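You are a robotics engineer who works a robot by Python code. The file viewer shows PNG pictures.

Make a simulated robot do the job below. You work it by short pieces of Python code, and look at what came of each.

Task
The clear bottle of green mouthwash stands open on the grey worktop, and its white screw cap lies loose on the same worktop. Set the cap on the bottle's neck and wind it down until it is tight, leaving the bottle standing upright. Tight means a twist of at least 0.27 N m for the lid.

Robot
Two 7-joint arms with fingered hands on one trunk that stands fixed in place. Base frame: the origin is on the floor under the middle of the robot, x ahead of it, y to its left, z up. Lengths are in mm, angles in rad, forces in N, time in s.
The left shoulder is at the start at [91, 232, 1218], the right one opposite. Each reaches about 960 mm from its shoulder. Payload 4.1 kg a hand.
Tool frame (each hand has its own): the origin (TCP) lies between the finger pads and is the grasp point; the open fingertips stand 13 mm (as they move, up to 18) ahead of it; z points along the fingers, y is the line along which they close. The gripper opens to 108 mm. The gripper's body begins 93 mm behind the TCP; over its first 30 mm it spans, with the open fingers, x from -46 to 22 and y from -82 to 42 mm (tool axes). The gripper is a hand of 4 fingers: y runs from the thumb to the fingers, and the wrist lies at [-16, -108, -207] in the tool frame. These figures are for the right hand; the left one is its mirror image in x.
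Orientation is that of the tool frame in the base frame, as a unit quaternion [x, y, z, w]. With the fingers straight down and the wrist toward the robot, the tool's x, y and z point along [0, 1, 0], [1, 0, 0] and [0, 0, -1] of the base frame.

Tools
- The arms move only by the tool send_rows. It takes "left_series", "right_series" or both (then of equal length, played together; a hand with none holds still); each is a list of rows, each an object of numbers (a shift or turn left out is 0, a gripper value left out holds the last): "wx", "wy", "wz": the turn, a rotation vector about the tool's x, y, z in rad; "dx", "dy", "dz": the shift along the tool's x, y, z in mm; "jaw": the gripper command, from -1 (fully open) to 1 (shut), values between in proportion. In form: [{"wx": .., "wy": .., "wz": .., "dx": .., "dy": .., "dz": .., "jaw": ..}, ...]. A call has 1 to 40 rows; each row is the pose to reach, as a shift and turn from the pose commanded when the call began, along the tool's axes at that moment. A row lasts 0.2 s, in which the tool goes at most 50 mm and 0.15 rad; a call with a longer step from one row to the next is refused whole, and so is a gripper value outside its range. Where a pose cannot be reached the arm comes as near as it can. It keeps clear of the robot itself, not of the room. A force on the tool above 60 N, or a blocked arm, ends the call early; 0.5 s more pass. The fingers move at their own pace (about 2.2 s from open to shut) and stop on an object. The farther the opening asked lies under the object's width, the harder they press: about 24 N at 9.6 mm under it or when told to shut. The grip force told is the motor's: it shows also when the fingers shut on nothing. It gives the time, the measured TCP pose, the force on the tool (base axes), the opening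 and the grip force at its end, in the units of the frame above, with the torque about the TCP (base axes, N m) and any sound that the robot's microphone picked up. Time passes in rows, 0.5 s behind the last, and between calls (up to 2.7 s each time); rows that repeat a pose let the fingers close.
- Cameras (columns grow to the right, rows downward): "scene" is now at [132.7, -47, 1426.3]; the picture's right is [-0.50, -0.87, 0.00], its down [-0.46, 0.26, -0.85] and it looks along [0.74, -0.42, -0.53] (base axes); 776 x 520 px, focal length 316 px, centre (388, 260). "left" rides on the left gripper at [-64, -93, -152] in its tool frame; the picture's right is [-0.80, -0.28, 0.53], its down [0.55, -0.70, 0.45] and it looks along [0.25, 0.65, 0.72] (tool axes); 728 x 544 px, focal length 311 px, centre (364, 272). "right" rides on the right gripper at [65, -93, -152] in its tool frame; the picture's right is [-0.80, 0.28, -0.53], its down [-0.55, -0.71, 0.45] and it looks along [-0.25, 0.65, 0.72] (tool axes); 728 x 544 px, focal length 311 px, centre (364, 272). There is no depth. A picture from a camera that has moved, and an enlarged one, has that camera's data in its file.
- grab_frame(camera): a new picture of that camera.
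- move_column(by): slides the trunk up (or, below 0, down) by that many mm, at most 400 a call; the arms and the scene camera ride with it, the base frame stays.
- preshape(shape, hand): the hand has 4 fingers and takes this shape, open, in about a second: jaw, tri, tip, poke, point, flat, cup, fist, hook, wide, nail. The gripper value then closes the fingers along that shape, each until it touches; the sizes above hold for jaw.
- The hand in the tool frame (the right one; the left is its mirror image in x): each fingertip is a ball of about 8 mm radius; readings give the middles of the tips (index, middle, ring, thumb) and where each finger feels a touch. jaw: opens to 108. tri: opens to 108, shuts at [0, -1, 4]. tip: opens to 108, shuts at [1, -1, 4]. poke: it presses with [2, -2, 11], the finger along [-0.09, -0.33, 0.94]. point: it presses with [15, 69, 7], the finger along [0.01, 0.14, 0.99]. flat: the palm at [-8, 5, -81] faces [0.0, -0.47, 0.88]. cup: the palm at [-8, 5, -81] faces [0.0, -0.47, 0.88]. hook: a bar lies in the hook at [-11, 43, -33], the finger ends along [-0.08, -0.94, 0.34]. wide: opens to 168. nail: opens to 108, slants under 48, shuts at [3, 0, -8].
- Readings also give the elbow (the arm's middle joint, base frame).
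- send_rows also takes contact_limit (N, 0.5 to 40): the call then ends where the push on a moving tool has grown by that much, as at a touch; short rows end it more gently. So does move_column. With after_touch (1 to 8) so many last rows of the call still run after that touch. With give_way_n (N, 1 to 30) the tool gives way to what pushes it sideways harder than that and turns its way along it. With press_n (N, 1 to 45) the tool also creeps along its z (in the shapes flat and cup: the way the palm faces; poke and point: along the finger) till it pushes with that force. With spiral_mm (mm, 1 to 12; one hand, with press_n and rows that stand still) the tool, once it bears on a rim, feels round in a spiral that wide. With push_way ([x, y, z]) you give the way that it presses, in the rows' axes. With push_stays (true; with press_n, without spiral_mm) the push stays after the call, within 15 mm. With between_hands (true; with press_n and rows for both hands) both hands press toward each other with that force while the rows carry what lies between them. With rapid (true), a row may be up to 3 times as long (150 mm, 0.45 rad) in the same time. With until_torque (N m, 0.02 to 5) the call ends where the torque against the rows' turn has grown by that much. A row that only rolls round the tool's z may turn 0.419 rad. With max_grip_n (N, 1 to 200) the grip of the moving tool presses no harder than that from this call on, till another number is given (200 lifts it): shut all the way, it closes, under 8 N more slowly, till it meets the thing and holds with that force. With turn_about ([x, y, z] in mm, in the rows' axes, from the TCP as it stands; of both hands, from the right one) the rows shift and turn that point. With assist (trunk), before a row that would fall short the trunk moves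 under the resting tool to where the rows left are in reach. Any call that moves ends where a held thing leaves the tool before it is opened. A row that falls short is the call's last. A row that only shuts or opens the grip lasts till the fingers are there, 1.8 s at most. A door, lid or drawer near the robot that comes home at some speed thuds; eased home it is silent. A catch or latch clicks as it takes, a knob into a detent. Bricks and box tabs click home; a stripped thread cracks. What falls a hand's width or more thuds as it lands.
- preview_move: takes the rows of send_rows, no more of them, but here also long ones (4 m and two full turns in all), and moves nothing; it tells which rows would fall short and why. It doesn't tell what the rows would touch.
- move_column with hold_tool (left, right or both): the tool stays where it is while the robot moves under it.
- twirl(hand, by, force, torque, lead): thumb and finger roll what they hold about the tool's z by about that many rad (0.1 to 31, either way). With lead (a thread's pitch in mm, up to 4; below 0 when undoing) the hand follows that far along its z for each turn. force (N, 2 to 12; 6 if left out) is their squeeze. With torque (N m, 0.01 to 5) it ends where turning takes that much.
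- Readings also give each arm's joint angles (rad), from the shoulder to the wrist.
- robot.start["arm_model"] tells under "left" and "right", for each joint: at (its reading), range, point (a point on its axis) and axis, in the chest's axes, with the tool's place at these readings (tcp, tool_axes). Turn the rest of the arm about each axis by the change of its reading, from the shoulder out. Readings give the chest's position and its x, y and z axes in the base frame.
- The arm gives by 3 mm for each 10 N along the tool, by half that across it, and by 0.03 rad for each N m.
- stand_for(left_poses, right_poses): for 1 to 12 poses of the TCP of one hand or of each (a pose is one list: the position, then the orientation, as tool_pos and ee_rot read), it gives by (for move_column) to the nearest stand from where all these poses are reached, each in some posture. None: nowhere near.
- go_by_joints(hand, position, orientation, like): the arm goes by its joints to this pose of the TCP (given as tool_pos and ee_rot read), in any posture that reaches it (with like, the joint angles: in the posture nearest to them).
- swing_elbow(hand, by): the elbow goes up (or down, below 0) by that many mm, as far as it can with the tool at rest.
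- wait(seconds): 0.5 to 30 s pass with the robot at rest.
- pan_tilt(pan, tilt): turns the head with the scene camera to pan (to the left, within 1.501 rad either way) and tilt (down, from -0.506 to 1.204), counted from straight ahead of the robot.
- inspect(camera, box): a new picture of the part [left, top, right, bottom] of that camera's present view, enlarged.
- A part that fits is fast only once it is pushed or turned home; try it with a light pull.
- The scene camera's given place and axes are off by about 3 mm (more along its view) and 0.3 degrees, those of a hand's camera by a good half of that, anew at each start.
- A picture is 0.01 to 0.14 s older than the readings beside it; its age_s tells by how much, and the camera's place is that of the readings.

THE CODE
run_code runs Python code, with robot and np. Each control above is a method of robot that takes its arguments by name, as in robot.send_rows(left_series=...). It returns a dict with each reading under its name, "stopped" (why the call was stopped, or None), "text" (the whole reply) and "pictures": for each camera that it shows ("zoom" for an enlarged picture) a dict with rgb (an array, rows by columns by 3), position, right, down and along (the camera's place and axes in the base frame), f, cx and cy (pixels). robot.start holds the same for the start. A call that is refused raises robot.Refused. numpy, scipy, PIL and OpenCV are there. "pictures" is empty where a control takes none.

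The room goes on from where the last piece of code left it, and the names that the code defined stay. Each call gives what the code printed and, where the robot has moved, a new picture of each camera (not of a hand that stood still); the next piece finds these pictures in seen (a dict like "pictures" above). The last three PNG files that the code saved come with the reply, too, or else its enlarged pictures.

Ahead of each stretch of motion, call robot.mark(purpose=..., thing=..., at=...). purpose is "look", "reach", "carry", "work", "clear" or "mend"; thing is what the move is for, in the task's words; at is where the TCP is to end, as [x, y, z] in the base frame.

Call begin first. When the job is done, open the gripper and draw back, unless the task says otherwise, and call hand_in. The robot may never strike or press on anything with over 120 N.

Request:
begin()

```text
The code runs in /workdir/runs/start0.
t: 0.0
left_tool_pos: [610.4, 28.7, 1288.2]
left_ee_rot: [0.706, 0.708, -0.001, -0.002]
left_contact_force: [0.1, 0.9, -1.1]
left_torque: [0.03, 0.0, 0.03]
left_opening: 107.6
left_finger_force: 0.1
left_shape: jaw
left_fingertips: [[-9.8, 61.1, 3.4], [9.3, 60.8, 3.6], [27.5, 62.3, -0.1], [7.0, -60.6, 2.0]]
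left_joint angles: [1.752, 0.757, -0.908, 1.887, 1.332, -1.862, 1.415]
left_elbow: [437.6, 347.3, 1341.1]
right_tool_pos: [420.0, -418.7, 1235.1]
right_ee_rot: [0.707, 0.708, 0.0, -0.001]
right_contact_force: [0.4, -0.2, 0.0]
right_torque: [0.02, 0.0, -0.01]
right_opening: 108.0
right_finger_force: 0.1
right_shape: jaw
right_fingertips: [[9.1, 60.8, 3.8], [-9.6, 61.2, 3.7], [-28.2, 61.4, -0.7], [-6.7, -61.0, 2.1]]
right_joint angles: [0.122, 1.677, 0.642, 1.965, -1.463, 1.644, -2.656]
right_elbow: [105.8, -614.8, 1256.2]
trunk travel left (down, up): [-700.0, 240.0]
chest position: [3.9, -2.6, 1192.0]
chest axes: [[1.0, 0.0004, -0.0033], [-0.0004, 1.0, 0.0017], [0.0033, -0.0017, 1.0]]
head pan, tilt: [-0.52, 0.55]
at 0 s; pictures: scene, right, left
```

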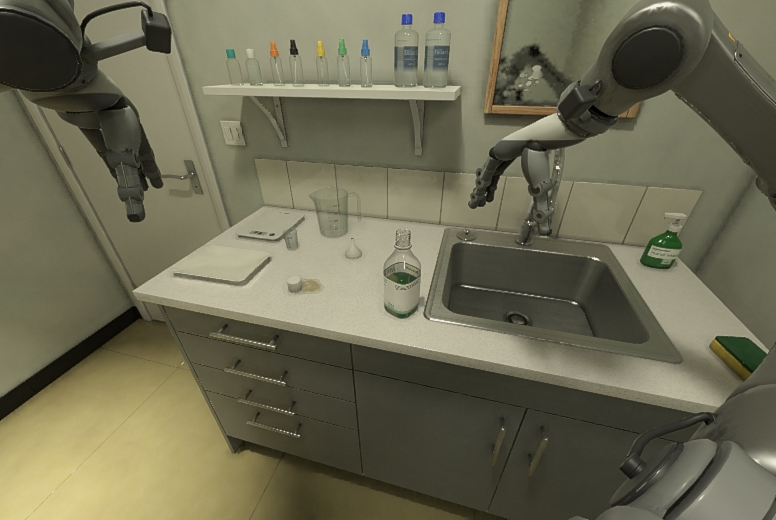

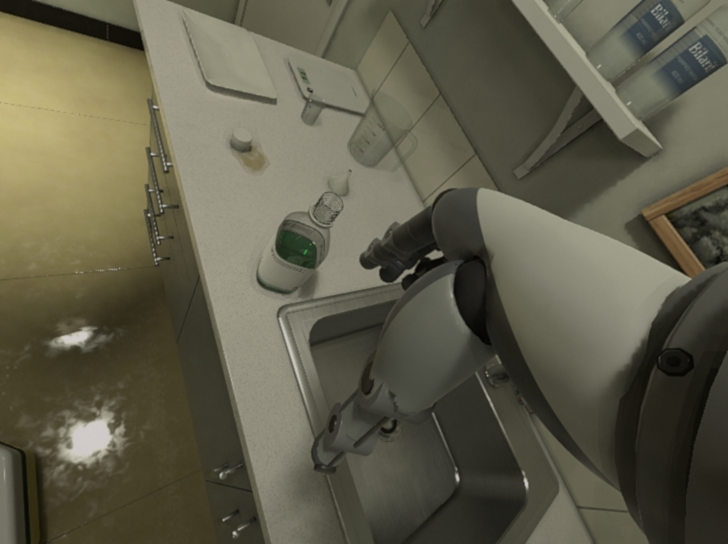

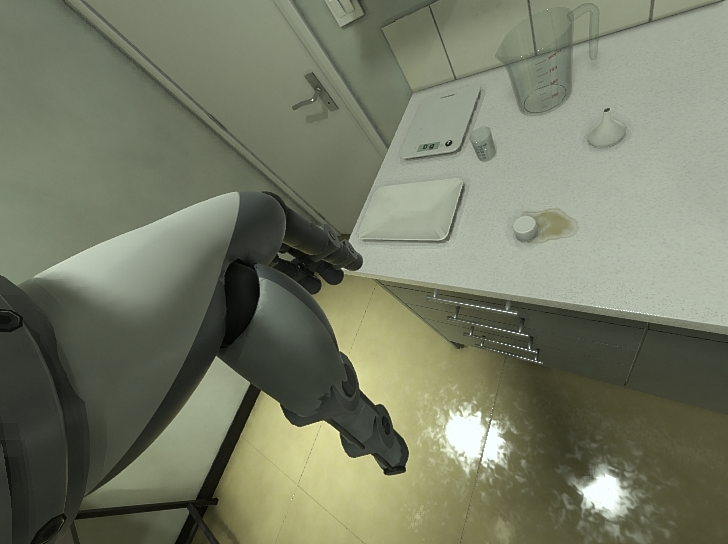

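```python
import numpy as np, json
from PIL import Image
S=robot.start
print([k for k in S.keys()])
for c,p in S['pictures'].items():
    print(c,{k:(v if k!='rgb' else v.shape) for k,v in p.items()})
print(json.dumps(S['arm_model']))
z1=robot.inspect(camera='scene',box=[360,215,460,335])
z2=robot.inspect(camera='scene',box=[260,250,350,310])
z3=robot.inspect(camera='left',box=[485,185,595,265])
for z in (z1,z2,z3):
    print(z['text']); print({k:(v if k!='rgb' else v.shape) for k,v in z['pictures']['zoom'].items()})
```

```text
['stopped', 'text', 't', 'left_tool_pos', 'left_ee_rot', 'left_contact_force', 'left_torque', 'left_opening', 'left_finger_force', 'left_shape', 'left_fingertips', 'left_joint angles', 'left_elbow', 'right_tool_pos', 'right_ee_rot', 'right_contact_force', 'right_torque', 'right_opening', 'right_finger_force', 'right_shape', 'right_fingertips', 'right_joint angles', 'right_elbow', 'trunk travel left (down, up)', 'chest position', 'chest axes', 'head pan, tilt', 'pictures', 'arm_model']
scene {'position': array([ 132.7,  -47. , 1426.3]), 'right': array([-4.967e-01, -8.679e-01,  2.000e-04]), 'down': array([-0.4559,  0.2607, -0.851 ]), 'along': array([ 0.7385, -0.4228, -0.5252]), 'f': 316.0, 'cx': 388.0, 'cy': 260.0, 'age_s': 0.085, 'rgb': (520, 776, 3)}
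right {'position': array([ 326.9, -354.1, 1388. ]), 'right': array([ 0.2854, -0.7977,  0.5312]), 'down': array([-0.705 , -0.5502, -0.4475]), 'along': array([ 0.6492, -0.2467, -0.7195]), 'f': 311.0, 'cx': 364.0, 'cy': 272.0, 'age_s': 0.092, 'rgb': (544, 728, 3)}
left {'position': array([ 517.8,  -35.6, 1440.5]), 'right': array([-0.2828, -0.7965, -0.5344]), 'down': array([-0.7057,  0.5501, -0.4465]), 'along': array([ 0.6496,  0.2509, -0.7177]), 'f': 311.0, 'cx': 364.0, 'cy': 272.0, 'age_s': 0.084, 'rgb': (544, 728, 3)}
{"left": {"at": [1.75301, 0.75695, -0.90775, 1.88653, 1.33186, -1.86262, 1.41529], "range": [[-1.15192, 2.96706], [-0.40143, 2.56563], [-2.56563, 2.56563], [0.03491, 2.51327], [-2.86234, 2.86234], [-2.00713, 2.00713], [-3.00197, 3.00197]], "point": [[66.1, 167.7, 0.2], [87.4, 233.7, 24.7], [188.6, 276.6, 57.8], [432.1, 349.3, 148.7], [454.9, 252.1, 195.4], [493.5, 50.1, 306.5], [526.9, 50.0, 262.7]], "axis": [[0.001, -0.9558, -0.2939], [-0.1844, -0.289, 0.9394], [-0.8816, -0.3739, -0.2881], [0.4127, -0.3146, -0.8548], [0.056, 0.9455, -0.3209], [-0.7856, -0.1566, -0.5985], [-0.6062, 0.0015, 0.7953]], "slides": [false, false, false, false, false, false, false], "tcp": [602.9, 33.5, 100.1], "tool_axes": [[-0.0005, 1.0, -0.0023], [1.0, 0.0005, 0.0055], [0.0055, -0.0023, -1.0]]}, "right": {"at": [0.12235, 1.67709, 0.64246, 1.96472, -1.46224, 1.6448, -2.65657], "range": [[-1.15192, 2.96706], [-0.40143, 2.56563], [-2.56563, 2.56563], [0.03491, 2.51327], [-2.86234, 2.86234], [-2.00713, 2.00713], [-3.00197, 3.00197]], "point": [[66.1, -163.7, 0.8], [68.7, -237.2, 1.1], [71.4, -351.3, 13.6], [100.3, -614.8, 64.6], [179.0, -593.3, 138.7], [302.2, -430.9, 253.1], [335.6, -431.0, 209.4]], "axis": [[-0.001, -0.9548, 0.2971], [-0.9921, -0.0362, -0.1197], [0.0231, -0.9937,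 0.1093], [-0.6929, 0.0629, 0.7183], [0.6565, 0.4667, 0.5926], [-0.3713, 0.8838, -0.2847], [0.6062, -0.0015, -0.7953]], "slides": [false, false, false, false, false, false, false], "tcp": [411.6, -415.1, 46.8], "tool_axes": [[-0.0006, 1.0, -0.0024], [1.0, 0.0006, 0.0055], [0.0055, -0.0024, -1.0]]}}
4.33 times; it has an f, cx and cy of its own
{'position': array([ 132.7,  -47. , 1426.3]), 'right': array([-4.967e-01, -8.679e-01,  2.000e-04]), 'down': array([-0.4559,  0.2607, -0.851 ]), 'along': array([ 0.7385, -0.4228, -0.5252]), 'f': 1369.3, 'cx': 292.7, 'cy': 195.0, 'age_s': 0.085, 'rgb': (520, 776, 3)}
8.62 times; it has an f, cx and cy of its own
{'position': array([ 132.7,  -47. , 1426.3]), 'right': array([-4.967e-01, -8.679e-01,  2.000e-04]), 'down': array([-0.4559,  0.2607, -0.851 ]), 'along': array([ 0.7385, -0.4228, -0.5252]), 'f': 2724.5, 'cx': 1103.6, 'cy': 87.6, 'age_s': 0.085, 'rgb': (520, 776, 3)}
6.62 times; it has an f, cx and cy of its own
{'position': array([ 517.8,  -35.6, 1440.5]), 'right': array([-0.2828, -0.7965, -0.5344]), 'down': array([-0.7057,  0.5501, -0.4465]), 'along': array([ 0.6496,  0.2509, -0.7177]), 'f': 2058.1, 'cx': -800.8, 'cy': 583.1, 'age_s': 0.084, 'rgb': (544, 728, 3)}
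at 0 s; pictures: 002_zoom.png, 003_zoom.png, 004_zoom.png
```

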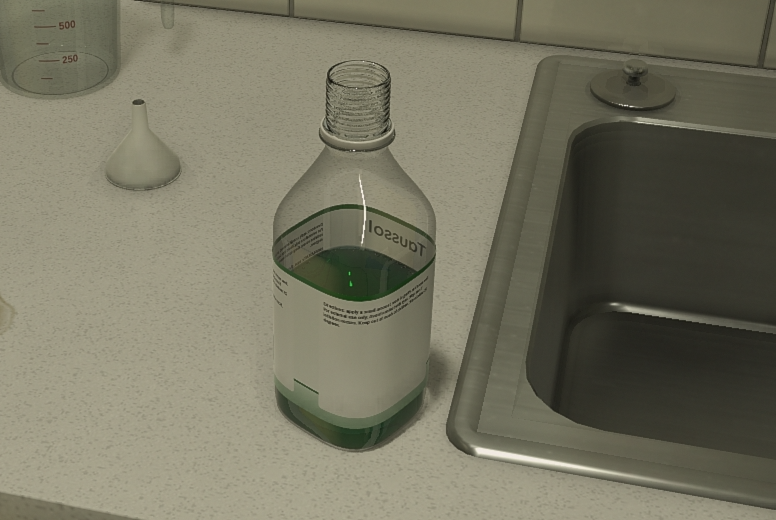

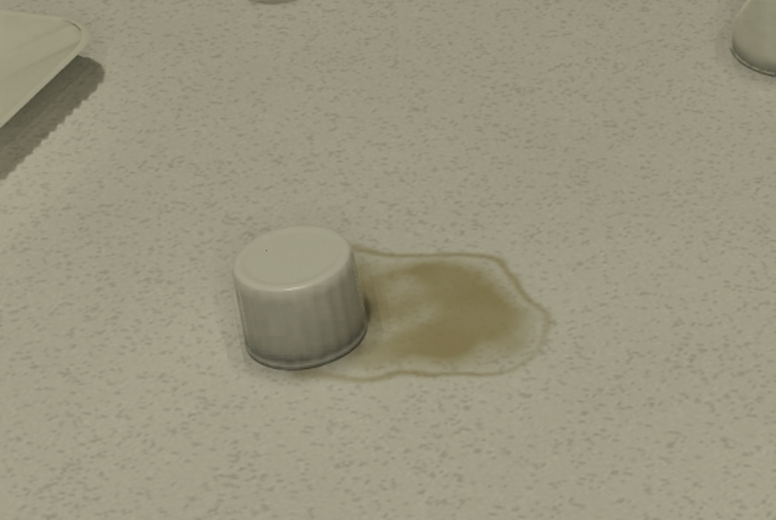

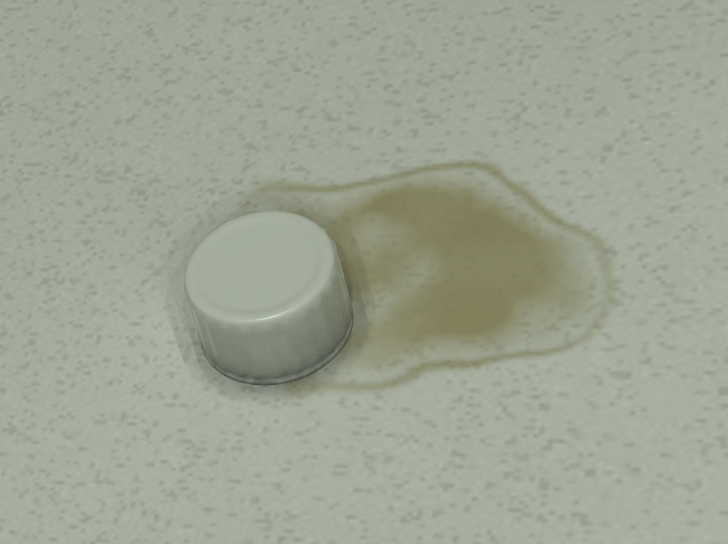

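```python
Z={}
Z['s_bottle']=z1['pictures']['zoom'];Z['s_cap']=z2['pictures']['zoom'];Z['l_cap']=z3['pictures']['zoom']
Z['r_cap']=robot.inspect(camera='right',box=[200,110,290,180])['pictures']['zoom']
Z['r_bottle']=robot.inspect(camera='right',box=[230,180,380,305])['pictures']['zoom']
Z['s_neck']=robot.inspect(camera='scene',box=[368,220,438,270])['pictures']['zoom']
for k in Z: print(k,{a:b for a,b in Z[k].items() if a in('f','cx','cy')})
```

```text
s_bottle {'f': 1369.3, 'cx': 292.7, 'cy': 195.0}
s_cap {'f': 2724.5, 'cx': 1103.6, 'cy': 87.6}
l_cap {'f': 2058.1, 'cx': -800.8, 'cy': 583.1}
r_cap {'f': 2416.7, 'cx': 1288.8, 'cy': 1259.0}
r_bottle {'f': 1353.4, 'cx': 620.8, 'cy': 400.4}
s_neck {'f': 3286.3, 'cx': 232.0, 'cy': 416.0}
at 0 s; pictures: 005_zoom.png, 006_zoom.png, 007_zoom.png
```

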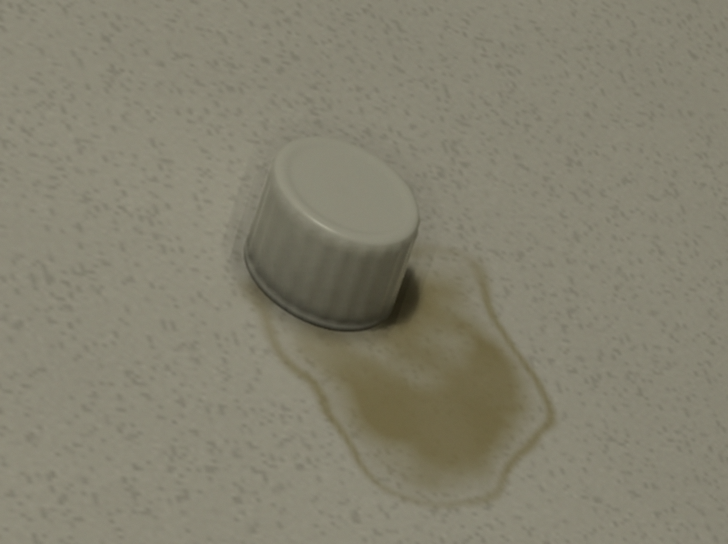

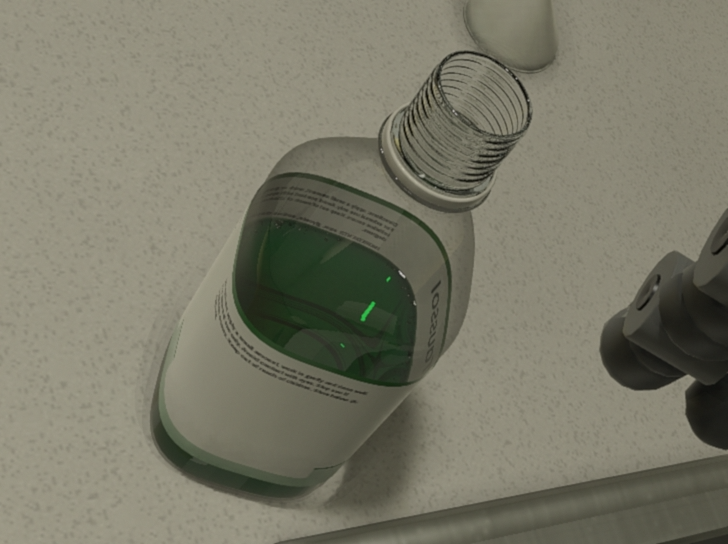

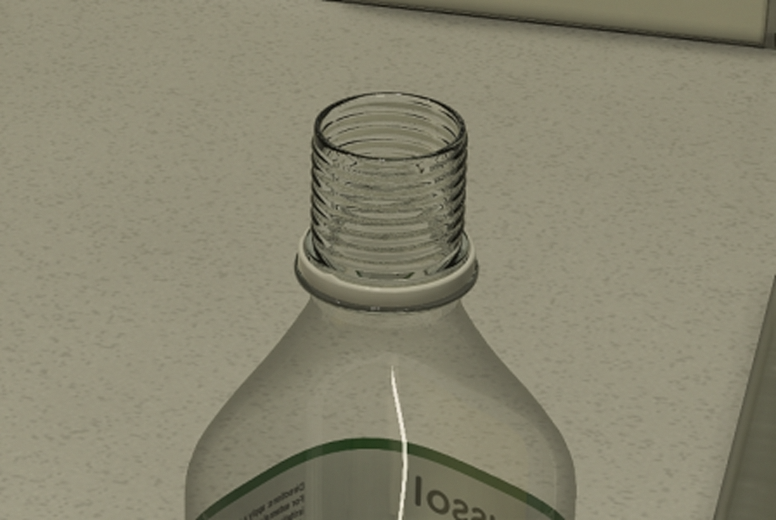

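```python
def ray(p,u,v):
    d=np.array(p['along'])+(u-p['cx'])/p['f']*np.array(p['right'])+(v-p['cy'])/p['f']*np.array(p['down'])
    return np.array(p['position'],float),d/np.linalg.norm(d)
def tri(obs):
    A=np.zeros((3,3));b=np.zeros(3);R=[]
    for p,u,v in obs:
        o,d=ray(p,u,v);M=np.eye(3)-np.outer(d,d);A+=M;b+=M@o;R.append((o,M))
    x=np.linalg.solve(A,b)
    return x,[round(float(np.linalg.norm(M@(x-o))),1) for o,M in R]
def proj(p,X):
    X=np.atleast_2d(X)-np.array(p['position']);z=X@np.array(p['along'])
    return np.stack([p['cx']+p['f']*(X@np.array(p['right']))/z,p['cy']+p['f']*(X@np.array(p['down']))/z],-1)
def onz(p,u,v,z):
    o,d=ray(p,u,v);return o+d*(z-o[2])/d[2]
np.set_printoptions(precision=1,suppress=True,linewidth=150)
cap,e=tri([(Z['s_cap'],293,257),(Z['l_cap'],260,265),(Z['r_cap'],346,190)]);print('cap top',cap,e)
neck,e=tri([(Z['s_neck'],390,126),(Z['r_bottle'],483,95)]);print('neck',neck,e)
for k,pts in {'s_cap':[(234,268),(352,248)],'l_cap':[(185,283),(334,250)],'r_cap':[(274,165),(418,218)]}.items():
    a=[onz(Z[k],*q,cap[2]) for q in pts];print(k,a,np.linalg.norm(a[0]-a[1]))
for k,pts in {'s_neck':[(314,126),(467,128)],'r_bottle':[(437,78),(531,112)]}.items():
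    a=[onz(Z[k],*q,neck[2]) for q in pts];print(k,a,np.linalg.norm(a[0]-a[1]))
# stain tip, table height
print(tri([(Z['s_cap'],552,320),(Z['l_cap'],610,270),(Z['r_cap'],470,505)]))
print('funnel tip',tri([(Z['s_bottle'],139,101),(S['pictures']['left'],607,109),(S['pictures']['right'],350,171)]))
print('table corner',tri([(S['pictures']['scene'],134,292),(S['pictures']['left'],345,268)]))
```

```text
cap top [ 844.4 -167.8  946.1] [2.3, 1.8, 1.7]
neck [ 630.6 -369.7 1127.8] [1.5, 1.5]
s_cap [array([ 848.4, -153.1,  946.1]), array([ 841.1, -187.2,  946.1])] 34.91427826755364
l_cap [array([ 853.6, -150.3,  946.1]), array([ 837.5, -181.4,  946.1])] 35.02690448798609
r_cap [array([ 833.6, -152.6,  946.1]), array([ 850. , -183.2,  946.1])] 34.6533150535971
s_neck [array([ 641. , -357. , 1127.8]), array([ 624.9, -383.4, 1127.8])] 30.836660974801063
r_bottle [array([ 622.6, -356.9, 1127.8]), array([ 634.9, -384.3, 1127.8])] 30.073863937465077
(array([ 806.2, -233.3,  919.8]), [4.2, 3.5, 2.3])
funnel tip (array([ 929.4, -377.1,  974.3]), [1.9, 1.3, 2.4])
table corner (array([1042.8,  197.9,  914.5]), [6.5, 6.5])
at 0 s; pictures: none, as the robot has not moved
```

```python
import cv2
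def circ(c,r,n=72):
    t=np.linspace(0,2*np.pi,n);return np.array(c)+np.stack([r*np.cos(t),r*np.sin(t),0*t],1)
def draw(p,curves,name=None,col=(255,0,0)):
    im=np.ascontiguousarray(p['rgb']).copy()
    for c in curves:
        q=proj(p,c);cv2.polylines(im,[np.round(q*16).astype(np.int32)],False,col,1,cv2.LINE_AA,4)
    if name: Image.fromarray(im).save(name)
    return im
def ortho(p,z,x0,x1,y0,y1,s=1.0):
    xs=np.arange(x1,x0,-s);ys=np.arange(y1,y0,-s)
    X,Y=np.meshgrid(xs,ys,indexing='ij');P=np.stack([X,Y,np.full_like(X,z,dtype=float)],-1).reshape(-1,3)
    q=proj(p,P).reshape(len(xs),len(ys),2).astype(np.float32)
    return cv2.remap(np.ascontiguousarray(p['rgb']),q[...,0],q[...,1],cv2.INTER_LINEAR)
o=ortho(S['pictures']['scene'],920,200,1300,-900,300,1.25)
for x in range(200,1300,100):
    cv2.line(o,(0,int((1300-x)/1.25)),(o.shape[1],int((1300-x)/1.25)),(255,255,0),1);cv2.putText(o,str(x),(2,int((1300-x)/1.25)-2),0,0.4,(255,0,0))
for y in range(-900,300,100):
    cv2.line(o,(int((300-y)/1.25),0),(int((300-y)/1.25),o.shape[0]),(255,255,0),1);cv2.putText(o,str(y),(int((300-y)/1.25)+2,12),0,0.4,(255,0,0))
Image.fromarray(o).save('ortho.png')
ims=[draw(Z[k],[circ(cap,17.5),circ([cap[0],cap[1],920],18)])[100:420,150:450] for k in('s_cap','l_cap','r_cap')]
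Image.fromarray(np.hstack(ims)).save('cap.png')
def sq(c,a,b,r,th,z):
    P=[]
    for i,(sx,sy) in enumerate([(1,1),(-1,1),(-1,-1),(1,-1)]):
        for t in np.linspace(0,np.pi/2,10)+i*np.pi/2: P.append([sx*(a-r)+r*np.cos(t),sy*(b-r)+r*np.sin(t)])
    P.append(P[0]);P=np.array(P);R=np.array([[np.cos(th),-np.sin(th)],[np.sin(th),np.cos(th)]])
    P=P@R.T+np.array(c[:2]);return np.c_[P,np.full(len(P),z)]
a=ortho(Z['s_bottle'],1030,560,700,-440,-300,0.3);b=ortho(Z['r_bottle'],1030,560,700,-440,-300,0.3)
Image.fromarray(np.hstack([a,b])).save('b.png')
```

```text
at 0 s; pictures: ortho.png, cap.png, b.png
```

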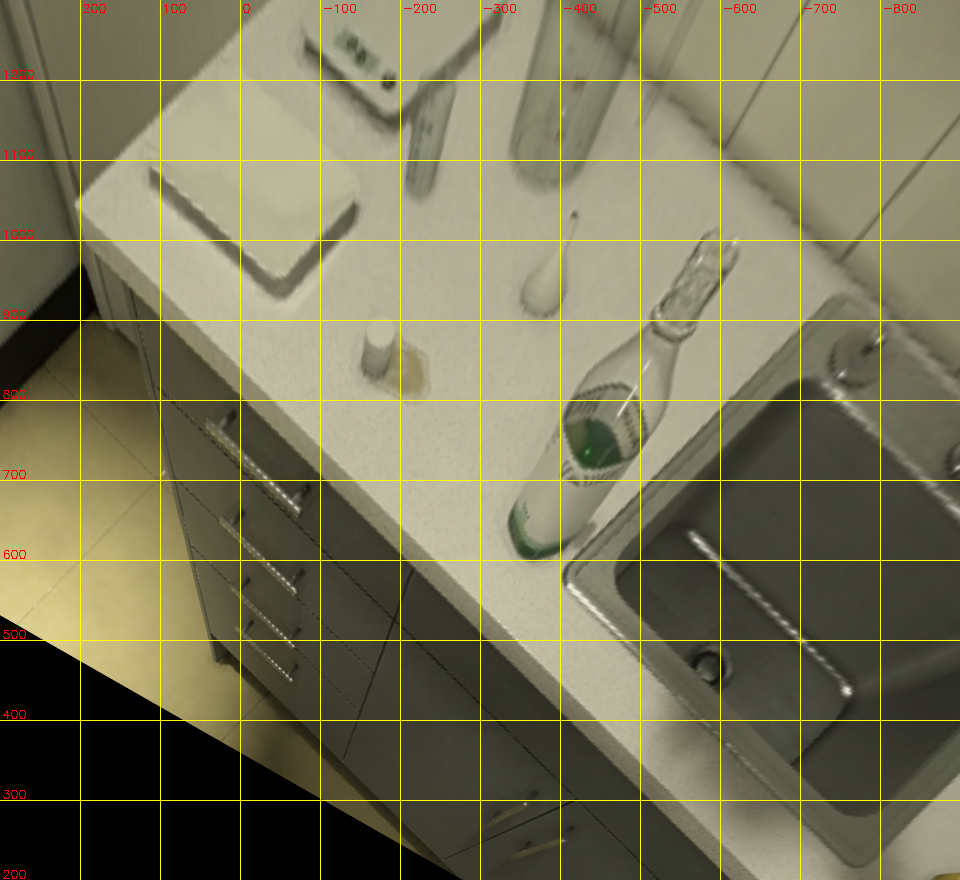

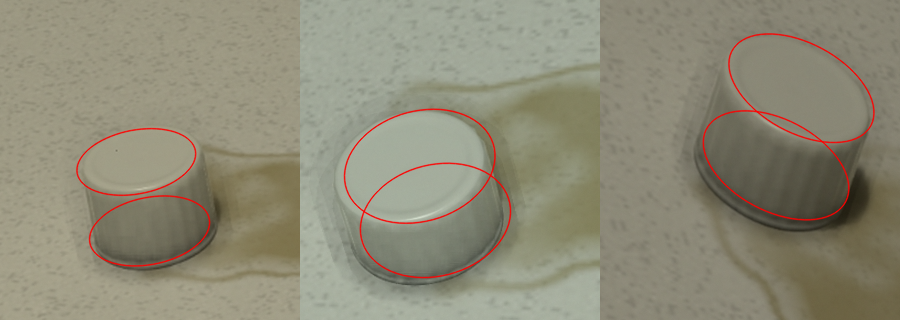

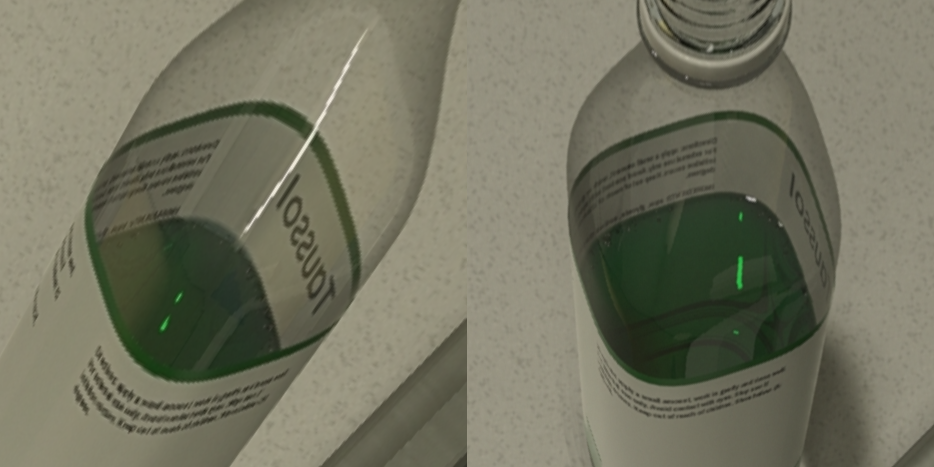

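```python
from scipy.spatial.transform import Rotation as Rot, Slerp
from scipy.optimize import least_squares
def sup(c,a,b,n,th,z,N=200):
    t=np.linspace(0,2*np.pi,N);P=np.stack([a*np.sign(np.cos(t))*abs(np.cos(t))**(2/n),b*np.sign(np.sin(t))*abs(np.sin(t))**(2/n)],1)
    R=np.array([[np.cos(th),-np.sin(th)],[np.sin(th),np.cos(th)]]);P=P@R.T+np.array(c[:2]);return np.c_[P,np.full(N,z)]
pts={'s_bottle':[(274,250),(285,234),(310,216),(335,206),(355,204),(385,211),(412,223),(431,237),(435,250),(425,268),(400,289),(380,299),(355,300),(325,290),(298,277),(279,262)],
'r_bottle':[(300,172),(275,178),(255,200),(240,240),(234,285),(245,322),(275,350),(330,372),(380,386),(415,382),(437,358),(449,310),(451,270),(436,235),(400,207),(350,184)]}
def res(x):
    r=[]
    for k,P in pts.items():
        for u,v in P:
            X=onz(Z[k],u,v,x[6])[:2]-x[:2];c,s=np.cos(x[5]),np.sin(x[5]);a,b=c*X[0]+s*X[1],-s*X[0]+c*X[1]
            r.append(((abs(a/x[2])**x[4]+abs(b/x[3])**x[4])**(1/x[4])-1)*x[2])
    return r
f=least_squares(res,[631,-370,37,37,4,0.35,1035]);print(f.x,np.degrees(f.x[5]),np.std(f.fun));B=f.x
ims=[draw(Z[k],[sup(B,B[2],B[3],B[4],B[5],z) for z in (B[6],990,920)]+[circ(neck,15.3),circ(neck-[0,0,30],18.5)])[:520] for k in('s_bottle','r_bottle')]
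Image.fromarray(np.hstack(ims)).save('b.png')

def Rdown(phi):  # fingers down, tool y heading phi (deg)
    a=np.radians(phi);y=np.array([np.cos(a),np.sin(a),0]);z=np.array([0,0,-1.]);return Rot.from_matrix(np.stack([np.cross(y,z),y,z],1))
def Rside(a,pitch=0): # left hand, thumb side up
    a=np.radians(a);p=np.radians(pitch);z=np.array([np.cos(a)*np.cos(p),np.sin(a)*np.cos(p),-np.sin(p)]);y=np.array([-np.sin(a),np.cos(a),0]);return Rot.from_matrix(np.stack([np.cross(y,z),y,z],1))
CMD={h:(np.array(S[h+'_tool_pos'],float),Rot.from_quat(S[h+'_ee_rot'])) for h in('left','right')}
def rows(h,poses,base=None):
    p0,R0=base or CMD[h];out=[]
    for q in poses:
        d=R0.inv().apply(np.array(q[0])-p0);w=(R0.inv()*q[1]).as_rotvec()
        r=dict(dx=float(d[0]),dy=float(d[1]),dz=float(d[2]),wx=float(w[0]),wy=float(w[1]),wz=float(w[2]))
        if len(q)>2 and q[2] is not None:r['jaw']=float(q[2])
        out.append(r)
    return out
for phi0 in (0,30,60,90):
    P=[([700,-200,1200],Rdown(phi0/2)),([844,-168,1000],Rdown(phi0/2)),([844,-168,941],Rdown(phi0/2)),([800,-200,1150],Rdown(phi0/2)),([631,-370,1170],Rdown(phi0)),([631,-370,1130],Rdown(phi0))]+[([631,-370,1130],Rdown(a)) for a in range(phi0-20,-175,-20)]
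    r=robot.preview_move(right_series=rows('right',P));print(phi0,r['text'])
P=[([560,-120,1100],Rside(-70,45)),([590,-257,1000],Rside(-70,10)),([631,-370,990],Rside(-70,10))]
print(robot.preview_move(left_series=rows('left',P))['text'])
```

```text
[ 628.5 -370.1   38.8   38.2    3.     0.3 1028.1] 17.992661176562166 1.25505144276541
0 every row is in reach
right fingertips at the last pose, as now bent (base frame): [[575.0, -399.0, 1128.0], [568.0, -381.0, 1128.0], [562.0, -365.0, 1131.0], [684.0, -342.0, 1130.0]]
30 right hand would fall short: row 5, 6, 7 (row 5: joint 7 at its end (1 is at the shoulder); short by 160.0 mm and 0.175 rad; another posture of the arm reaches the last pose; with assist the robot looks for a place from which the rows are in reach)
right fingertips at the last pose, as now bent (base frame): [[571.0, -389.0, 1128.0], [567.0, -371.0, 1127.0], [564.0, -353.0, 1131.0], [688.0, -352.0, 1130.0]]
60 right hand would fall short: row 1, 2, 3, 4, 5, 6, 7, 8 (row 1: joint 7 at its end (1 is at the shoulder); short by 15.0 mm and 0.017 rad; another posture of the arm reaches the last pose; with assist the robot looks for a place from which the rows are in reach)
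right fingertips at the last pose, as now bent (base frame): [[575.0, -399.0, 1128.0], [568.0, -381.0, 1128.0], [562.0, -365.0, 1131.0], [684.0, -342.0, 1130.0]]
90 right hand would fall short: row 1, 2, 3, 4, 5, 6, 7, 8, 9, 10 (row 1: joint 7 at its end (1 is at the shoulder); short by 120.0 mm and 0.262 rad; another posture of the arm reaches the last pose; with assist the robot looks for a place from which the rows are in reach)
right fingertips at the last pose, as now bent (base frame): [[571.0, -389.0, 1128.0], [567.0, -371.0, 1127.0], [564.0, -353.0, 1131.0], [688.0, -352.0, 1130.0]]
every row is in reach
left fingertips at the last pose, as now bent (base frame): [[690.0, -353.0, 1001.0], [689.0, -350.0, 982.0], [688.0, -343.0, 965.0], [574.0, -390.0, 985.0]]
at 0 s; pictures: scene, b.png
```

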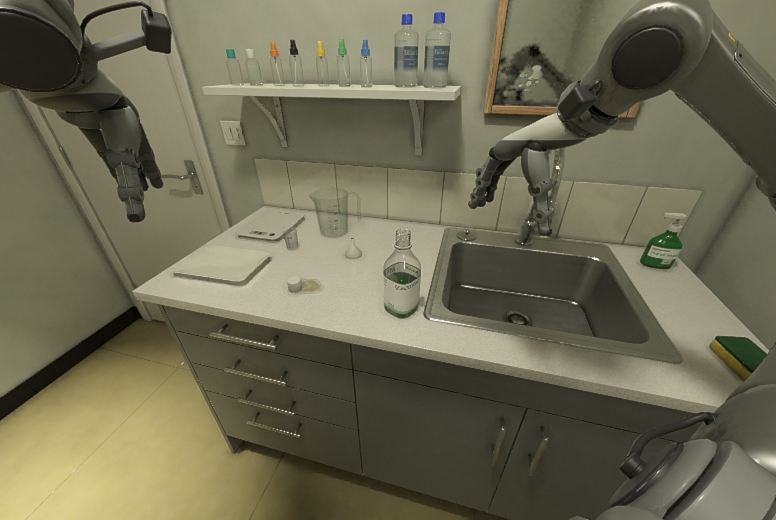

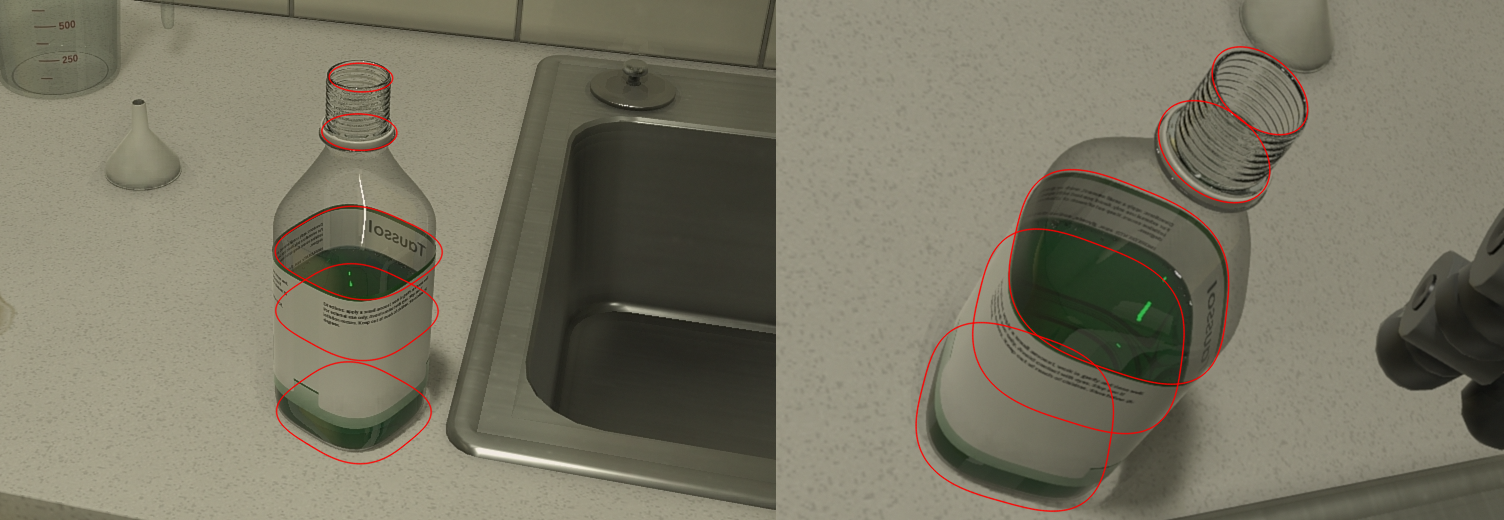

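```python
for phi0 in (10,20):
    P=[([700,-200,1200],Rdown(0)),([844,-168,1000],Rdown(0)),([844,-168,941],Rdown(0)),([800,-200,1150],Rdown(0)),([631,-370,1170],Rdown(phi0)),([631,-370,1130],Rdown(phi0))]+[([631,-370,1130],Rdown(a)) for a in range(0,-330,-15)]
    r=robot.preview_move(right_series=rows('right',P));print(phi0,r['text'],[k for k in r])
AM=S['arm_model']
def fk(h,q,chest=None,axes=None):
    m=AM[h];R=np.eye(3);t=np.zeros(3);pts=[]
    for i in range(7):
        p=np.array(m['point'][i]);pts.append(R@p+t)
        Ri=Rot.from_rotvec(np.array(m['axis'][i])/np.linalg.norm(m['axis'][i])*(q[i]-m['at'][i])).as_matrix()
        t=t+R@(p-Ri@p);R=R@Ri
    C=np.array(S['chest axes'] if axes is None else axes).T;c=np.array(S['chest position'] if chest is None else chest)
    return C@(R@np.array(m['tcp'])+t)+c,Rot.from_matrix(C@R@np.array(m['tool_axes']).T),np.array(pts)@C.T+c
def ik(h,q0,p,R):
    rg=np.array(AM[h]['range'])
    def f(q):
        a,b,_=fk(h,q);return np.r_[a-p,300*(b*R.inv()).as_rotvec(),3*(q-q0)]
    s=least_squares(f,np.clip(q0,rg[:,0]+1e-3,rg[:,1]-1e-3),bounds=(rg[:,0],rg[:,1]));return s.x,np.linalg.norm(s.fun[:6])
def track(h,q,P):
    p0,R0,_=fk(h,q)
    for p,R in P:
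        p=np.array(p,float);sl=Slerp([0,1],Rot.concatenate([R0,R]))
        for s in np.linspace(0,1,6)[1:]: q,e=ik(h,q,p0+(p-p0)*s,sl(s))
        p0,R0=p,R;pts=fk(h,q)[2];print(p,' '.join('%.2f'%a for a in q),'e%.1f'%e,'elbow',pts[3],'wrist',pts[5])
    return q
q=track('right',np.array(AM['right']['at']),P[:22])
q=track('left',np.array(AM['left']['at']),[([560,-120,1100],Rside(-72,45)),([590,-257,1000],Rside(-72,10)),([631,-370,990],Rside(-72,10))])
```

```text
10 right hand would fall short: row 19, 20, 21, 22, 23, 24, 25, 26, 27, 28 (row 19: joint 7 at its end (1 is at the shoulder); short by 0.0 mm and 2.88 rad; another posture of the arm reaches the last pose; with assist the robot looks for a place from which the rows are in reach)
right fingertips at the last pose, as now bent (base frame): [[666.0, -320.0, 1128.0], [680.0, -333.0, 1128.0], [693.0, -346.0, 1132.0], [591.0, -418.0, 1130.0]] ['stopped', 'text', 'right hand would fall short', 'right fingertips at the last pose, as now bent (base frame)', 'pictures']
20 right hand would fall short: row 5, 6, 19, 20, 21, 22, 23, 24, 25, 26, 27, 28 (row 5: joint 7 at its end (1 is at the shoulder); short by 27.0 mm and 0.035 rad; another posture of the arm reaches the last pose; with assist the robot looks for a place from which the rows are in reach)
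right fingertips at the last pose, as now bent (base frame): [[666.0, -320.0, 1128.0], [680.0, -333.0, 1128.0], [693.0, -346.0, 1132.0], [591.0, -418.0, 1130.0]] ['stopped', 'text', 'right hand would fall short', 'right fingertips at the last pose, as now bent (base frame)', 'pictures']
[ 700. -200. 1200.] -1.15 2.57 1.44 1.43 -1.47 1.02 -2.45 e44.5 elbow [ 297.9 -466.6 1386.7] wrist [ 551.6 -252.9 1397.3]
[ 844. -168. 1000.] -1.15 2.57 1.01 1.51 -1.48 0.44 -2.36 e196.3 elbow [ 299.9 -473.2 1375.1] wrist [ 560.1 -309.8 1249.7]
[ 844. -168.  941.] -1.15 2.57 0.94 1.56 -1.55 0.38 -2.27 e219.9 elbow [ 299.8 -474.5 1373.4] wrist [ 548.7 -318.3 1219.5]
[ 800. -200. 1150.] -1.15 2.57 1.23 1.38 -1.38 0.73 -2.53 e114.5 elbow [ 299.4 -469.3 1381. ] wrist [ 579.2 -294.2 1345.7]
[ 631. -370. 1170.] -1.15 2.28 1.28 1.53 -1.26 0.91 -3.00 e37.1 elbow [ 217.5 -541.5 1366.8] wrist [ 513.  -390.1 1371.7]
[ 631. -370. 1130.] -1.15 2.28 1.18 1.57 -1.26 0.80 -3.00 e34.1 elbow [ 219.7 -541.6 1364.3] wrist [ 514.5 -392.  1332.6]
[ 631. -370. 1130.] -1.08 2.32 1.10 1.54 -1.35 0.86 -2.68 e0.0 elbow [ 226.6 -530.9 1376.7] wrist [ 522.7 -386.2 1336.9]
[ 631. -370. 1130.] -1.00 2.37 1.05 1.57 -1.50 0.96 -2.29 e0.0 elbow [ 235.6 -515.3 1392.4] wrist [ 522.2 -357.7 1336.9]
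[ 631. -370. 1130.] -0.95 2.44 1.01 1.56 -1.57 1.09 -1.98 e0.0 elbow [ 249.8 -495.1 1406.3] wrist [ 529.1 -330.  1336.9]
[ 631. -370. 1130.] -0.93 2.53 0.98 1.53 -1.58 1.23 -1.72 e0.0 elbow [ 267.3 -471.4 1416.8] wrist [ 542.9 -305.  1336.9]
[ 631. -370. 1130.] -1.06 2.57 1.16 1.46 -1.64 1.47 -1.51 e0.0 elbow [ 290.9 -464.6 1398.2] wrist [ 562.7 -284.4 1336.9]
[ 631. -370. 1130.] -1.15 2.57 1.29 1.42 -1.68 1.64 -1.32 e16.7 elbow [ 299.1 -468.4 1382.6] wrist [ 570.  -281.7 1339.3]
[ 631. -370. 1130.] -1.15 2.57 1.28 1.40 -1.62 1.74 -1.12 e38.0 elbow [ 299.2 -468.6 1382.3] wrist [ 574.6 -287.6 1343.4]
[ 631. -370. 1130.] -1.15 2.57 1.26 1.36 -1.54 1.81 -0.92 e57.3 elbow [ 299.3 -468.9 1381.7] wrist [ 581.2 -297.3 1347.8]
[ 631. -370. 1130.] -1.15 2.57 1.23 1.32 -1.43 1.87 -0.72 e73.9 elbow [ 299.4 -469.3 1380.9] wrist [ 589.3 -310.3 1352. ]
[ 631. -370. 1130.] -1.15 2.57 1.19 1.27 -1.30 1.90 -0.50 e86.8 elbow [ 299.6 -470.  1379.8] wrist [ 598.  -326.3 1355.6]
[ 631. -370. 1130.] -1.15 2.57 1.14 1.22 -1.15 1.92 -0.29 e95.6 elbow [ 299.8 -470.8 1378.5] wrist [ 606.6 -344.7 1358.1]
[ 631. -370. 1130.] -1.15 2.57 1.09 1.18 -0.99 1.91 -0.07 e99.8 elbow [ 299.9 -471.8 1377. ] wrist [ 614.6 -365.  1359.2]
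[ 631. -370. 1130.] -1.15 2.57 1.02 1.14 -0.82 1.88 0.15 e99.1 elbow [ 299.9 -472.9 1375.4] wrist [ 621.4 -386.2 1358.8]
[ 631. -370. 1130.] -1.15 2.57 0.96 1.11 -0.66 1.83 0.36 e93.6 elbow [ 299.8 -474.2 1373.8] wrist [ 626.8 -407.4 1356.9]
[ 631. -370. 1130.] -1.15 2.57 0.90 1.09 -0.50 1.77 0.57 e83.6 elbow [ 299.6 -475.4 1372.3] wrist [ 630.6 -427.5 1353.7]
[ 631. -370. 1130.] -1.15 2.57 0.84 1.07 -0.36 1.68 0.76 e69.4 elbow [ 299.4 -476.6 1371. ] wrist [ 633.  -445.4 1349.7]
[ 560. -120. 1100.] 1.23 0.49 -1.10 2.25 0.45 -1.64 2.36 e0.0 elbow [ 454.5  309.9 1109.6] wrist [ 408.3   -3.3 1235. ]
[ 590. -257. 1000.] 0.86 0.17 -1.27 1.68 -0.48 -0.97 2.84 e0.0 elbow [378.3 230.7 949.9] wrist [ 423.2  -93.8 1020.1]
[ 631. -370.  990.] 1.00 -0.11 -1.25 1.18 -0.52 -0.81 2.97 e0.0 elbow [378.5 115.6 980.8] wrist [ 464.2 -206.8 1010. ]
at 0 s; pictures: scene
```

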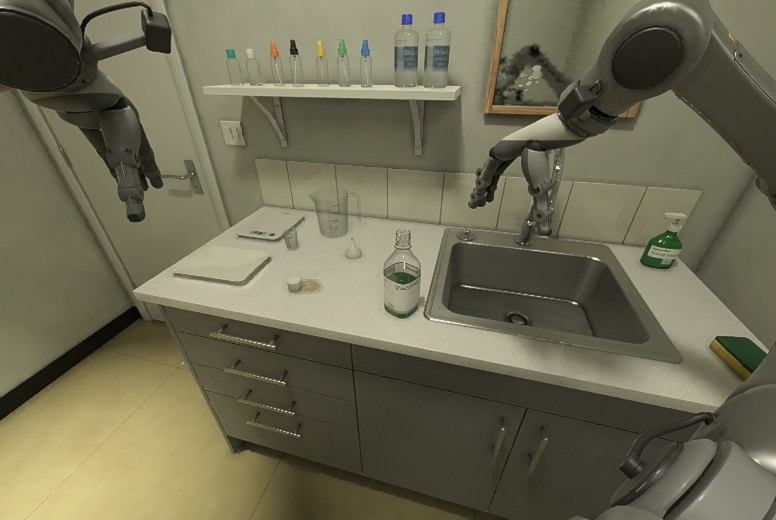

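```python
from scipy.interpolate import CubicSpline, PchipInterpolator
def jawv(mm): return float(np.clip(1-2*mm/108,-1,1))
def path(h,way,n=None,vmax=42,wmax=0.125,jaw=None,base=None):
    """smooth path from the commanded pose through the waypoints [(p,R)..]; jaw=(from,to)"""
    p0,R0=base or CMD[h];P=np.array([p0]+[np.array(w[0],float) for w in way]);Rs=[R0]+[w[1] for w in way]
    seg=[max(np.linalg.norm(P[i+1]-P[i])/vmax,(Rs[i].inv()*Rs[i+1]).magnitude()/wmax,1e-3) for i in range(len(way))]
    T=np.r_[0,np.cumsum(seg)];cs=PchipInterpolator(T,P) if len(P)>2 else CubicSpline(T,P);sl=Slerp(T,Rot.concatenate(Rs))
    n=n or int(np.ceil(T[-1]))+3
    v=np.minimum(1,np.minimum(np.arange(1,n+1)/2.5,np.arange(n,0,-1)/3.0));s=np.cumsum(v)/v.sum()
    return [(cs(t*T[-1]),sl(min(t*T[-1],T[-1])),None if jaw is None else jaw[0]+(jaw[1]-jaw[0])*t) for t in s]
LAST={}
def show(r,hs=('left','right')):
    print('t',r.get('t'),'stopped:',r['stopped'])
    for h in hs:
        if h+'_tool_pos' in r:
            for k in r:
                if k.startswith(h) and k not in(h+'_shape',): print('  ',k,r[k])
    for k in r:
        if not k.startswith(('left','right')) and k not in('text','pictures','t','stopped','chest axes','head pan, tilt'):print('  ',k,r[k])
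def meas(r,h): return np.array(r[h+'_tool_pos'],float),Rot.from_quat(r[h+'_ee_rot'])
def go(left=None,right=None,**kw):
    a={}
    if left:a['left_series']=rows('left',left)
    if right:a['right_series']=rows('right',right)
    r=robot.send_rows(**a,**kw)
    for h,P in(('left',left),('right',right)):
        if P: CMD[h]=(np.array(P[-1][0],float),P[-1][1]) if not r['stopped'] else meas(r,h)
    LAST['r']=r;return r
P=path('right',[([600,-265,1215],Rdown(0)),([770,-182,1130],Rdown(0)),([844,-168,1000],Rdown(0))],jaw=(-1,jawv(68)))
print(len(P));pv=robot.preview_move(right_series=rows('right',P));print(pv['text'])
if 'every row' in pv['text']:
    robot.mark(purpose='reach',thing='white screw cap',at=[844,-168,1000])
    r=robot.preshape(shape='tri',hand='right');print(r['text'])
    r=go(right=P);print(r['text'])
```

```text
18
right hand would fall short: row 10, 11, 12, 13, 14, 15, 16, 17, 18 (row 10: joint 1, 2 at its end (1 is at the shoulder); short by 38.0 mm and 0.0 rad; another posture of the arm reaches the last pose; with assist the robot looks for a place from which the rows are in reach)
right fingertips at the last pose, as now bent (base frame): [[904.0, -159.0, 998.0], [905.0, -178.0, 998.0], [905.0, -196.0, 1002.0], [782.0, -175.0, 999.0]]
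at 0 s; pictures: scene
```

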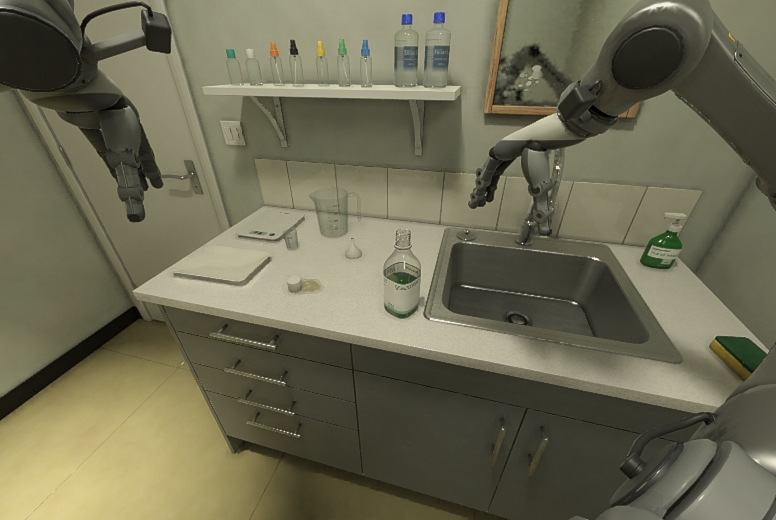

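```python
def pvw(h,P):
    t=robot.preview_move(**{h+'_series':rows(h,P)})['text'];return t.split('\n')[0][:210]
cands={'A':[([700,-200,1200],Rdown(0)),([844,-168,1000],Rdown(0))],
'B':[([560,-250,1200],Rdown(0)),([740,-180,1120],Rdown(0)),([844,-168,1000],Rdown(0))],
'C':[([520,-260,1180],Rdown(0)),([700,-180,1100],Rdown(0)),([844,-168,1000],Rdown(0))],
'D':[([600,-265,1215],Rdown(-10)),([770,-182,1130],Rdown(-15)),([844,-168,1000],Rdown(-15))],
'E':[([600,-300,1230],Rdown(0)),([790,-200,1150],Rdown(0)),([844,-168,1000],Rdown(0))],
'F':[([560,-270,1190],Rdown(10)),([740,-180,1110],Rdown(10)),([844,-168,1000],Rdown(10))]}
for k,w in cands.items():
    P=path('right',w);print(k,len(P),pvw('right',P));print('   long:',pvw('right',w))
# postures at the cap and over the neck
rng=np.random.default_rng(0)
def sols(h,p,R,N=60):
    rg=np.array(AM[h]['range']);out=[]
    for i in range(N):
        q=rng.uniform(rg[:,0],rg[:,1])
        for _ in range(3): q,e=ik(h,q,np.array(p,float),R)
        if e<1: out.append(q)
    return sorted(out,key=lambda q:(np.sign(q[5]),q[0]))
for p in([844,-168,941],[631,-370,1130]):
    print(p)
    for q in sols('right',p,Rdown(0),40): print(' '.join('%.2f'%a for a in q),fk('right',q)[2][3])
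```

```text
A 18 every row is in reach
   long: every row is in reach
B 18 every row is in reach
   long: every row is in reach
C 17 every row is in reach
   long: every row is in reach
D 18 every row is in reach
   long: every row is in reach
E 18 every row is in reach
   long: every row is in reach
F 17 every row is in reach
   long: every row is in reach
[844, -168, 941]
1.02 0.12 -0.09 1.08 0.10 -1.41 0.31 [ 425.2 -218.3 1017.8]
1.05 0.01 0.13 1.04 -0.08 -1.40 0.18 [ 423.1 -181.4 1021.3]
1.06 0.42 -0.63 1.18 0.54 -1.33 0.66 [ 434.5 -312.9 1053.2]
1.12 0.53 -0.85 1.21 0.69 -1.25 0.79 [ 439.2 -341.8 1084.6]
1.16 0.57 -0.94 1.22 0.75 -1.21 0.84 [ 441.2 -351.1 1099.6]
1.19 0.60 -1.02 1.23 0.80 -1.17 0.89 [ 442.8 -357.5 1112.9]
1.24 0.64 -1.13 1.25 0.86 -1.12 0.94 [ 444.9 -364.3 1132.2]
1.24 0.64 -1.14 1.25 0.87 -1.12 0.94 [ 445.  -364.5 1132.6]
1.35 0.70 -1.37 1.27 0.99 -1.00 1.05 [ 449.  -370.5 1173.4]
1.49 -0.29 1.43 0.89 -0.98 -1.06 -0.31 [ 426.6  -62.  1134.3]
1.61 0.71 -1.88 1.29 1.21 -0.72 1.23 [ 455.2 -350.2 1256.4]
1.66 -0.26 1.87 0.86 -1.28 -0.90 -0.39 [ 431.4  -56.2 1182.8]
1.74 -0.23 2.09 0.85 -1.43 -0.82 -0.41 [ 434.1  -58.8 1206.1]
1.87 -0.11 2.56 0.85 -1.85 -0.62 -0.39 [ 440.6  -76.8 1255.5]
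1.92 0.49 -2.57 1.30 1.59 -0.26 1.40 [ 456.2 -252.8 1336.1]
1.09 0.44 -0.32 0.95 -2.64 1.29 -2.84 [ 440.1 -322.8 1072.7]
1.09 0.45 -0.35 0.95 -2.62 1.28 -2.83 [ 440.7 -325.2 1075.8]
1.32 0.65 -1.06 0.88 -2.07 1.03 -2.60 [ 452.6 -357.9 1164.9]
1.35 -0.30 1.40 1.23 2.38 1.19 2.49 [ 418.   -73.3 1086.9]
1.51 0.68 -1.57 0.86 -1.69 0.82 -2.53 [ 458.1 -349.1 1224.2]
1.54 -0.32 1.77 1.26 2.21 1.05 2.34 [ 420.7  -49.6 1137.8]
1.55 0.68 -1.67 0.86 -1.60 0.78 -2.53 [ 458.9 -344.8 1235.4]
1.72 0.63 -2.16 0.87 -1.15 0.56 -2.58 [ 461.  -315.1 1281.5]
1.90 -0.14 2.57 1.29 1.87 0.63 2.06 [ 434.3  -64.6 1261.5]
1.90 -0.14 2.57 1.29 1.87 0.63 2.06 [ 434.3  -64.6 1261.5]
1.90 -0.14 2.57 1.29 1.87 0.63 2.06 [ 434.3  -64.6 1261.5]
[631, -370, 1130]
-0.55 2.55 0.38 1.97 1.69 -0.47 0.97 [ 214.1 -456.4 1471.3]
-0.54 2.57 0.37 1.97 1.70 -0.45 0.96 [ 214.5 -453.  1473.8]
-0.54 2.57 0.37 1.97 1.70 -0.45 0.96 [ 214.5 -453.  1473.8]
0.81 0.99 -0.15 2.03 0.99 -1.85 0.69 [ 322.9 -521.  1093. ]
0.81 0.85 -0.05 2.02 0.88 -1.97 0.60 [ 343.7 -488.3 1063.3]
0.81 0.81 -0.02 2.02 0.85 -2.01 0.57 [ 350.  -477.3 1055.6]
0.81 0.81 -0.02 2.02 0.85 -2.01 0.57 [ 350.  -477.3 1055.6]
0.81 0.81 -0.02 2.02 0.85 -2.01 0.57 [ 350.  -477.3 1055.6]
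1.42 -0.10 1.03 1.75 -0.72 -2.01 -0.83 [ 453.5 -128.1 1136.8]
1.42 -0.10 1.03 1.75 -0.72 -2.01 -0.83 [ 453.5 -128.1 1136.8]
1.78 1.58 -1.68 2.09 1.34 -1.00 1.01 [ 229.8 -565.7 1348.2]
1.83 -0.15 1.61 1.71 -1.10 -1.64 -1.11 [ 438.3  -73.4 1262.7]
1.83 1.58 -1.74 2.09 1.34 -0.98 1.01 [ 228.9 -563.8 1353.8]
1.84 1.58 -1.75 2.09 1.34 -0.97 1.01 [ 228.7 -563.3 1355.3]
2.44 1.42 -2.55 2.08 1.40 -0.64 1.09 [ 222.6 -514.1 1445.4]
-0.63 2.52 0.36 1.60 -0.88 0.53 -2.89 [ 222.4 -471.3 1453.6]
0.87 1.15 -0.16 1.68 -2.03 1.67 -2.74 [ 303.8 -550.3 1148.1]
1.11 1.42 -0.68 1.67 -1.77 1.34 -2.62 [ 265.8 -575.2 1244.9]
1.43 1.52 -1.17 1.68 -1.64 1.14 -2.59 [ 249.5 -571.7 1304.2]
1.43 -0.13 1.31 2.04 2.31 2.01 1.89 [ 450.5 -121.6 1131.9]
1.56 -0.16 1.46 2.06 2.21 1.90 1.80 [ 448.1  -96.2 1170.2]
1.77 1.55 -1.62 1.68 -1.55 1.00 -2.59 [ 240.9 -561.  1348.1]
1.83 -0.18 1.78 2.07 2.06 1.65 1.65 [ 434.9  -64.4 1256. ]
2.04 -0.13 2.03 2.08 1.97 1.44 1.56 [ 417.6  -59.4 1325.7]
2.06 1.52 -2.03 1.68 -1.45 0.86 -2.60 [ 235.9 -545.7 1386.2]
2.35 1.42 -2.46 1.68 -1.28 0.68 -2.65 [ 233.5 -517.4 1433.8]
2.41 1.39 -2.57 1.68 -1.23 0.63 -2.68 [ 233.6 -508.  1446.2]
2.41 1.39 -2.57 1.68 -1.23 0.63 -2.68 [ 233.6 -508.  1446.2]
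2.44 0.21 2.57 2.07 1.79 0.85 1.38 [ 350.4 -129.8 1487.7]
at 0 s; pictures: scene
```

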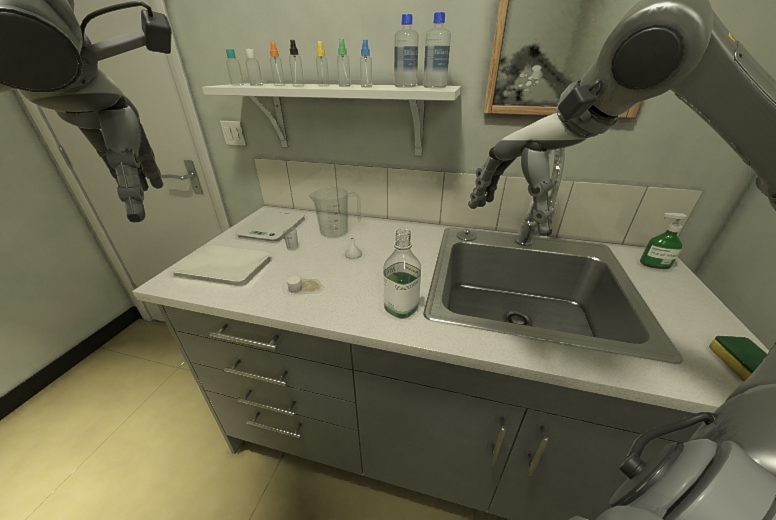

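```python
P=path('right',[([550,-260,1190],Rdown(0)),([730,-182,1115],Rdown(0)),([844,-168,995],Rdown(0))],jaw=(-1,jawv(68)))
pv=pvw('right',P);print(len(P),pv)
if 'every row' in pv:
    robot.mark(purpose='reach',thing='white screw cap',at=[844,-168,995])
    r=robot.preshape(shape='tri',hand='right');show(r,['right'])
    r=go(right=P);print(r['text'])
```

```text
17 right hand would fall short: row 9, 10, 11, 12, 13, 14, 15, 16, 17 (row 9: joint 1, 2 at its end (1 is at the shoulder); short by 4.0 mm and 0.0 rad; another posture of the arm reaches the last pose; with assis
at 0 s; pictures: scene
```

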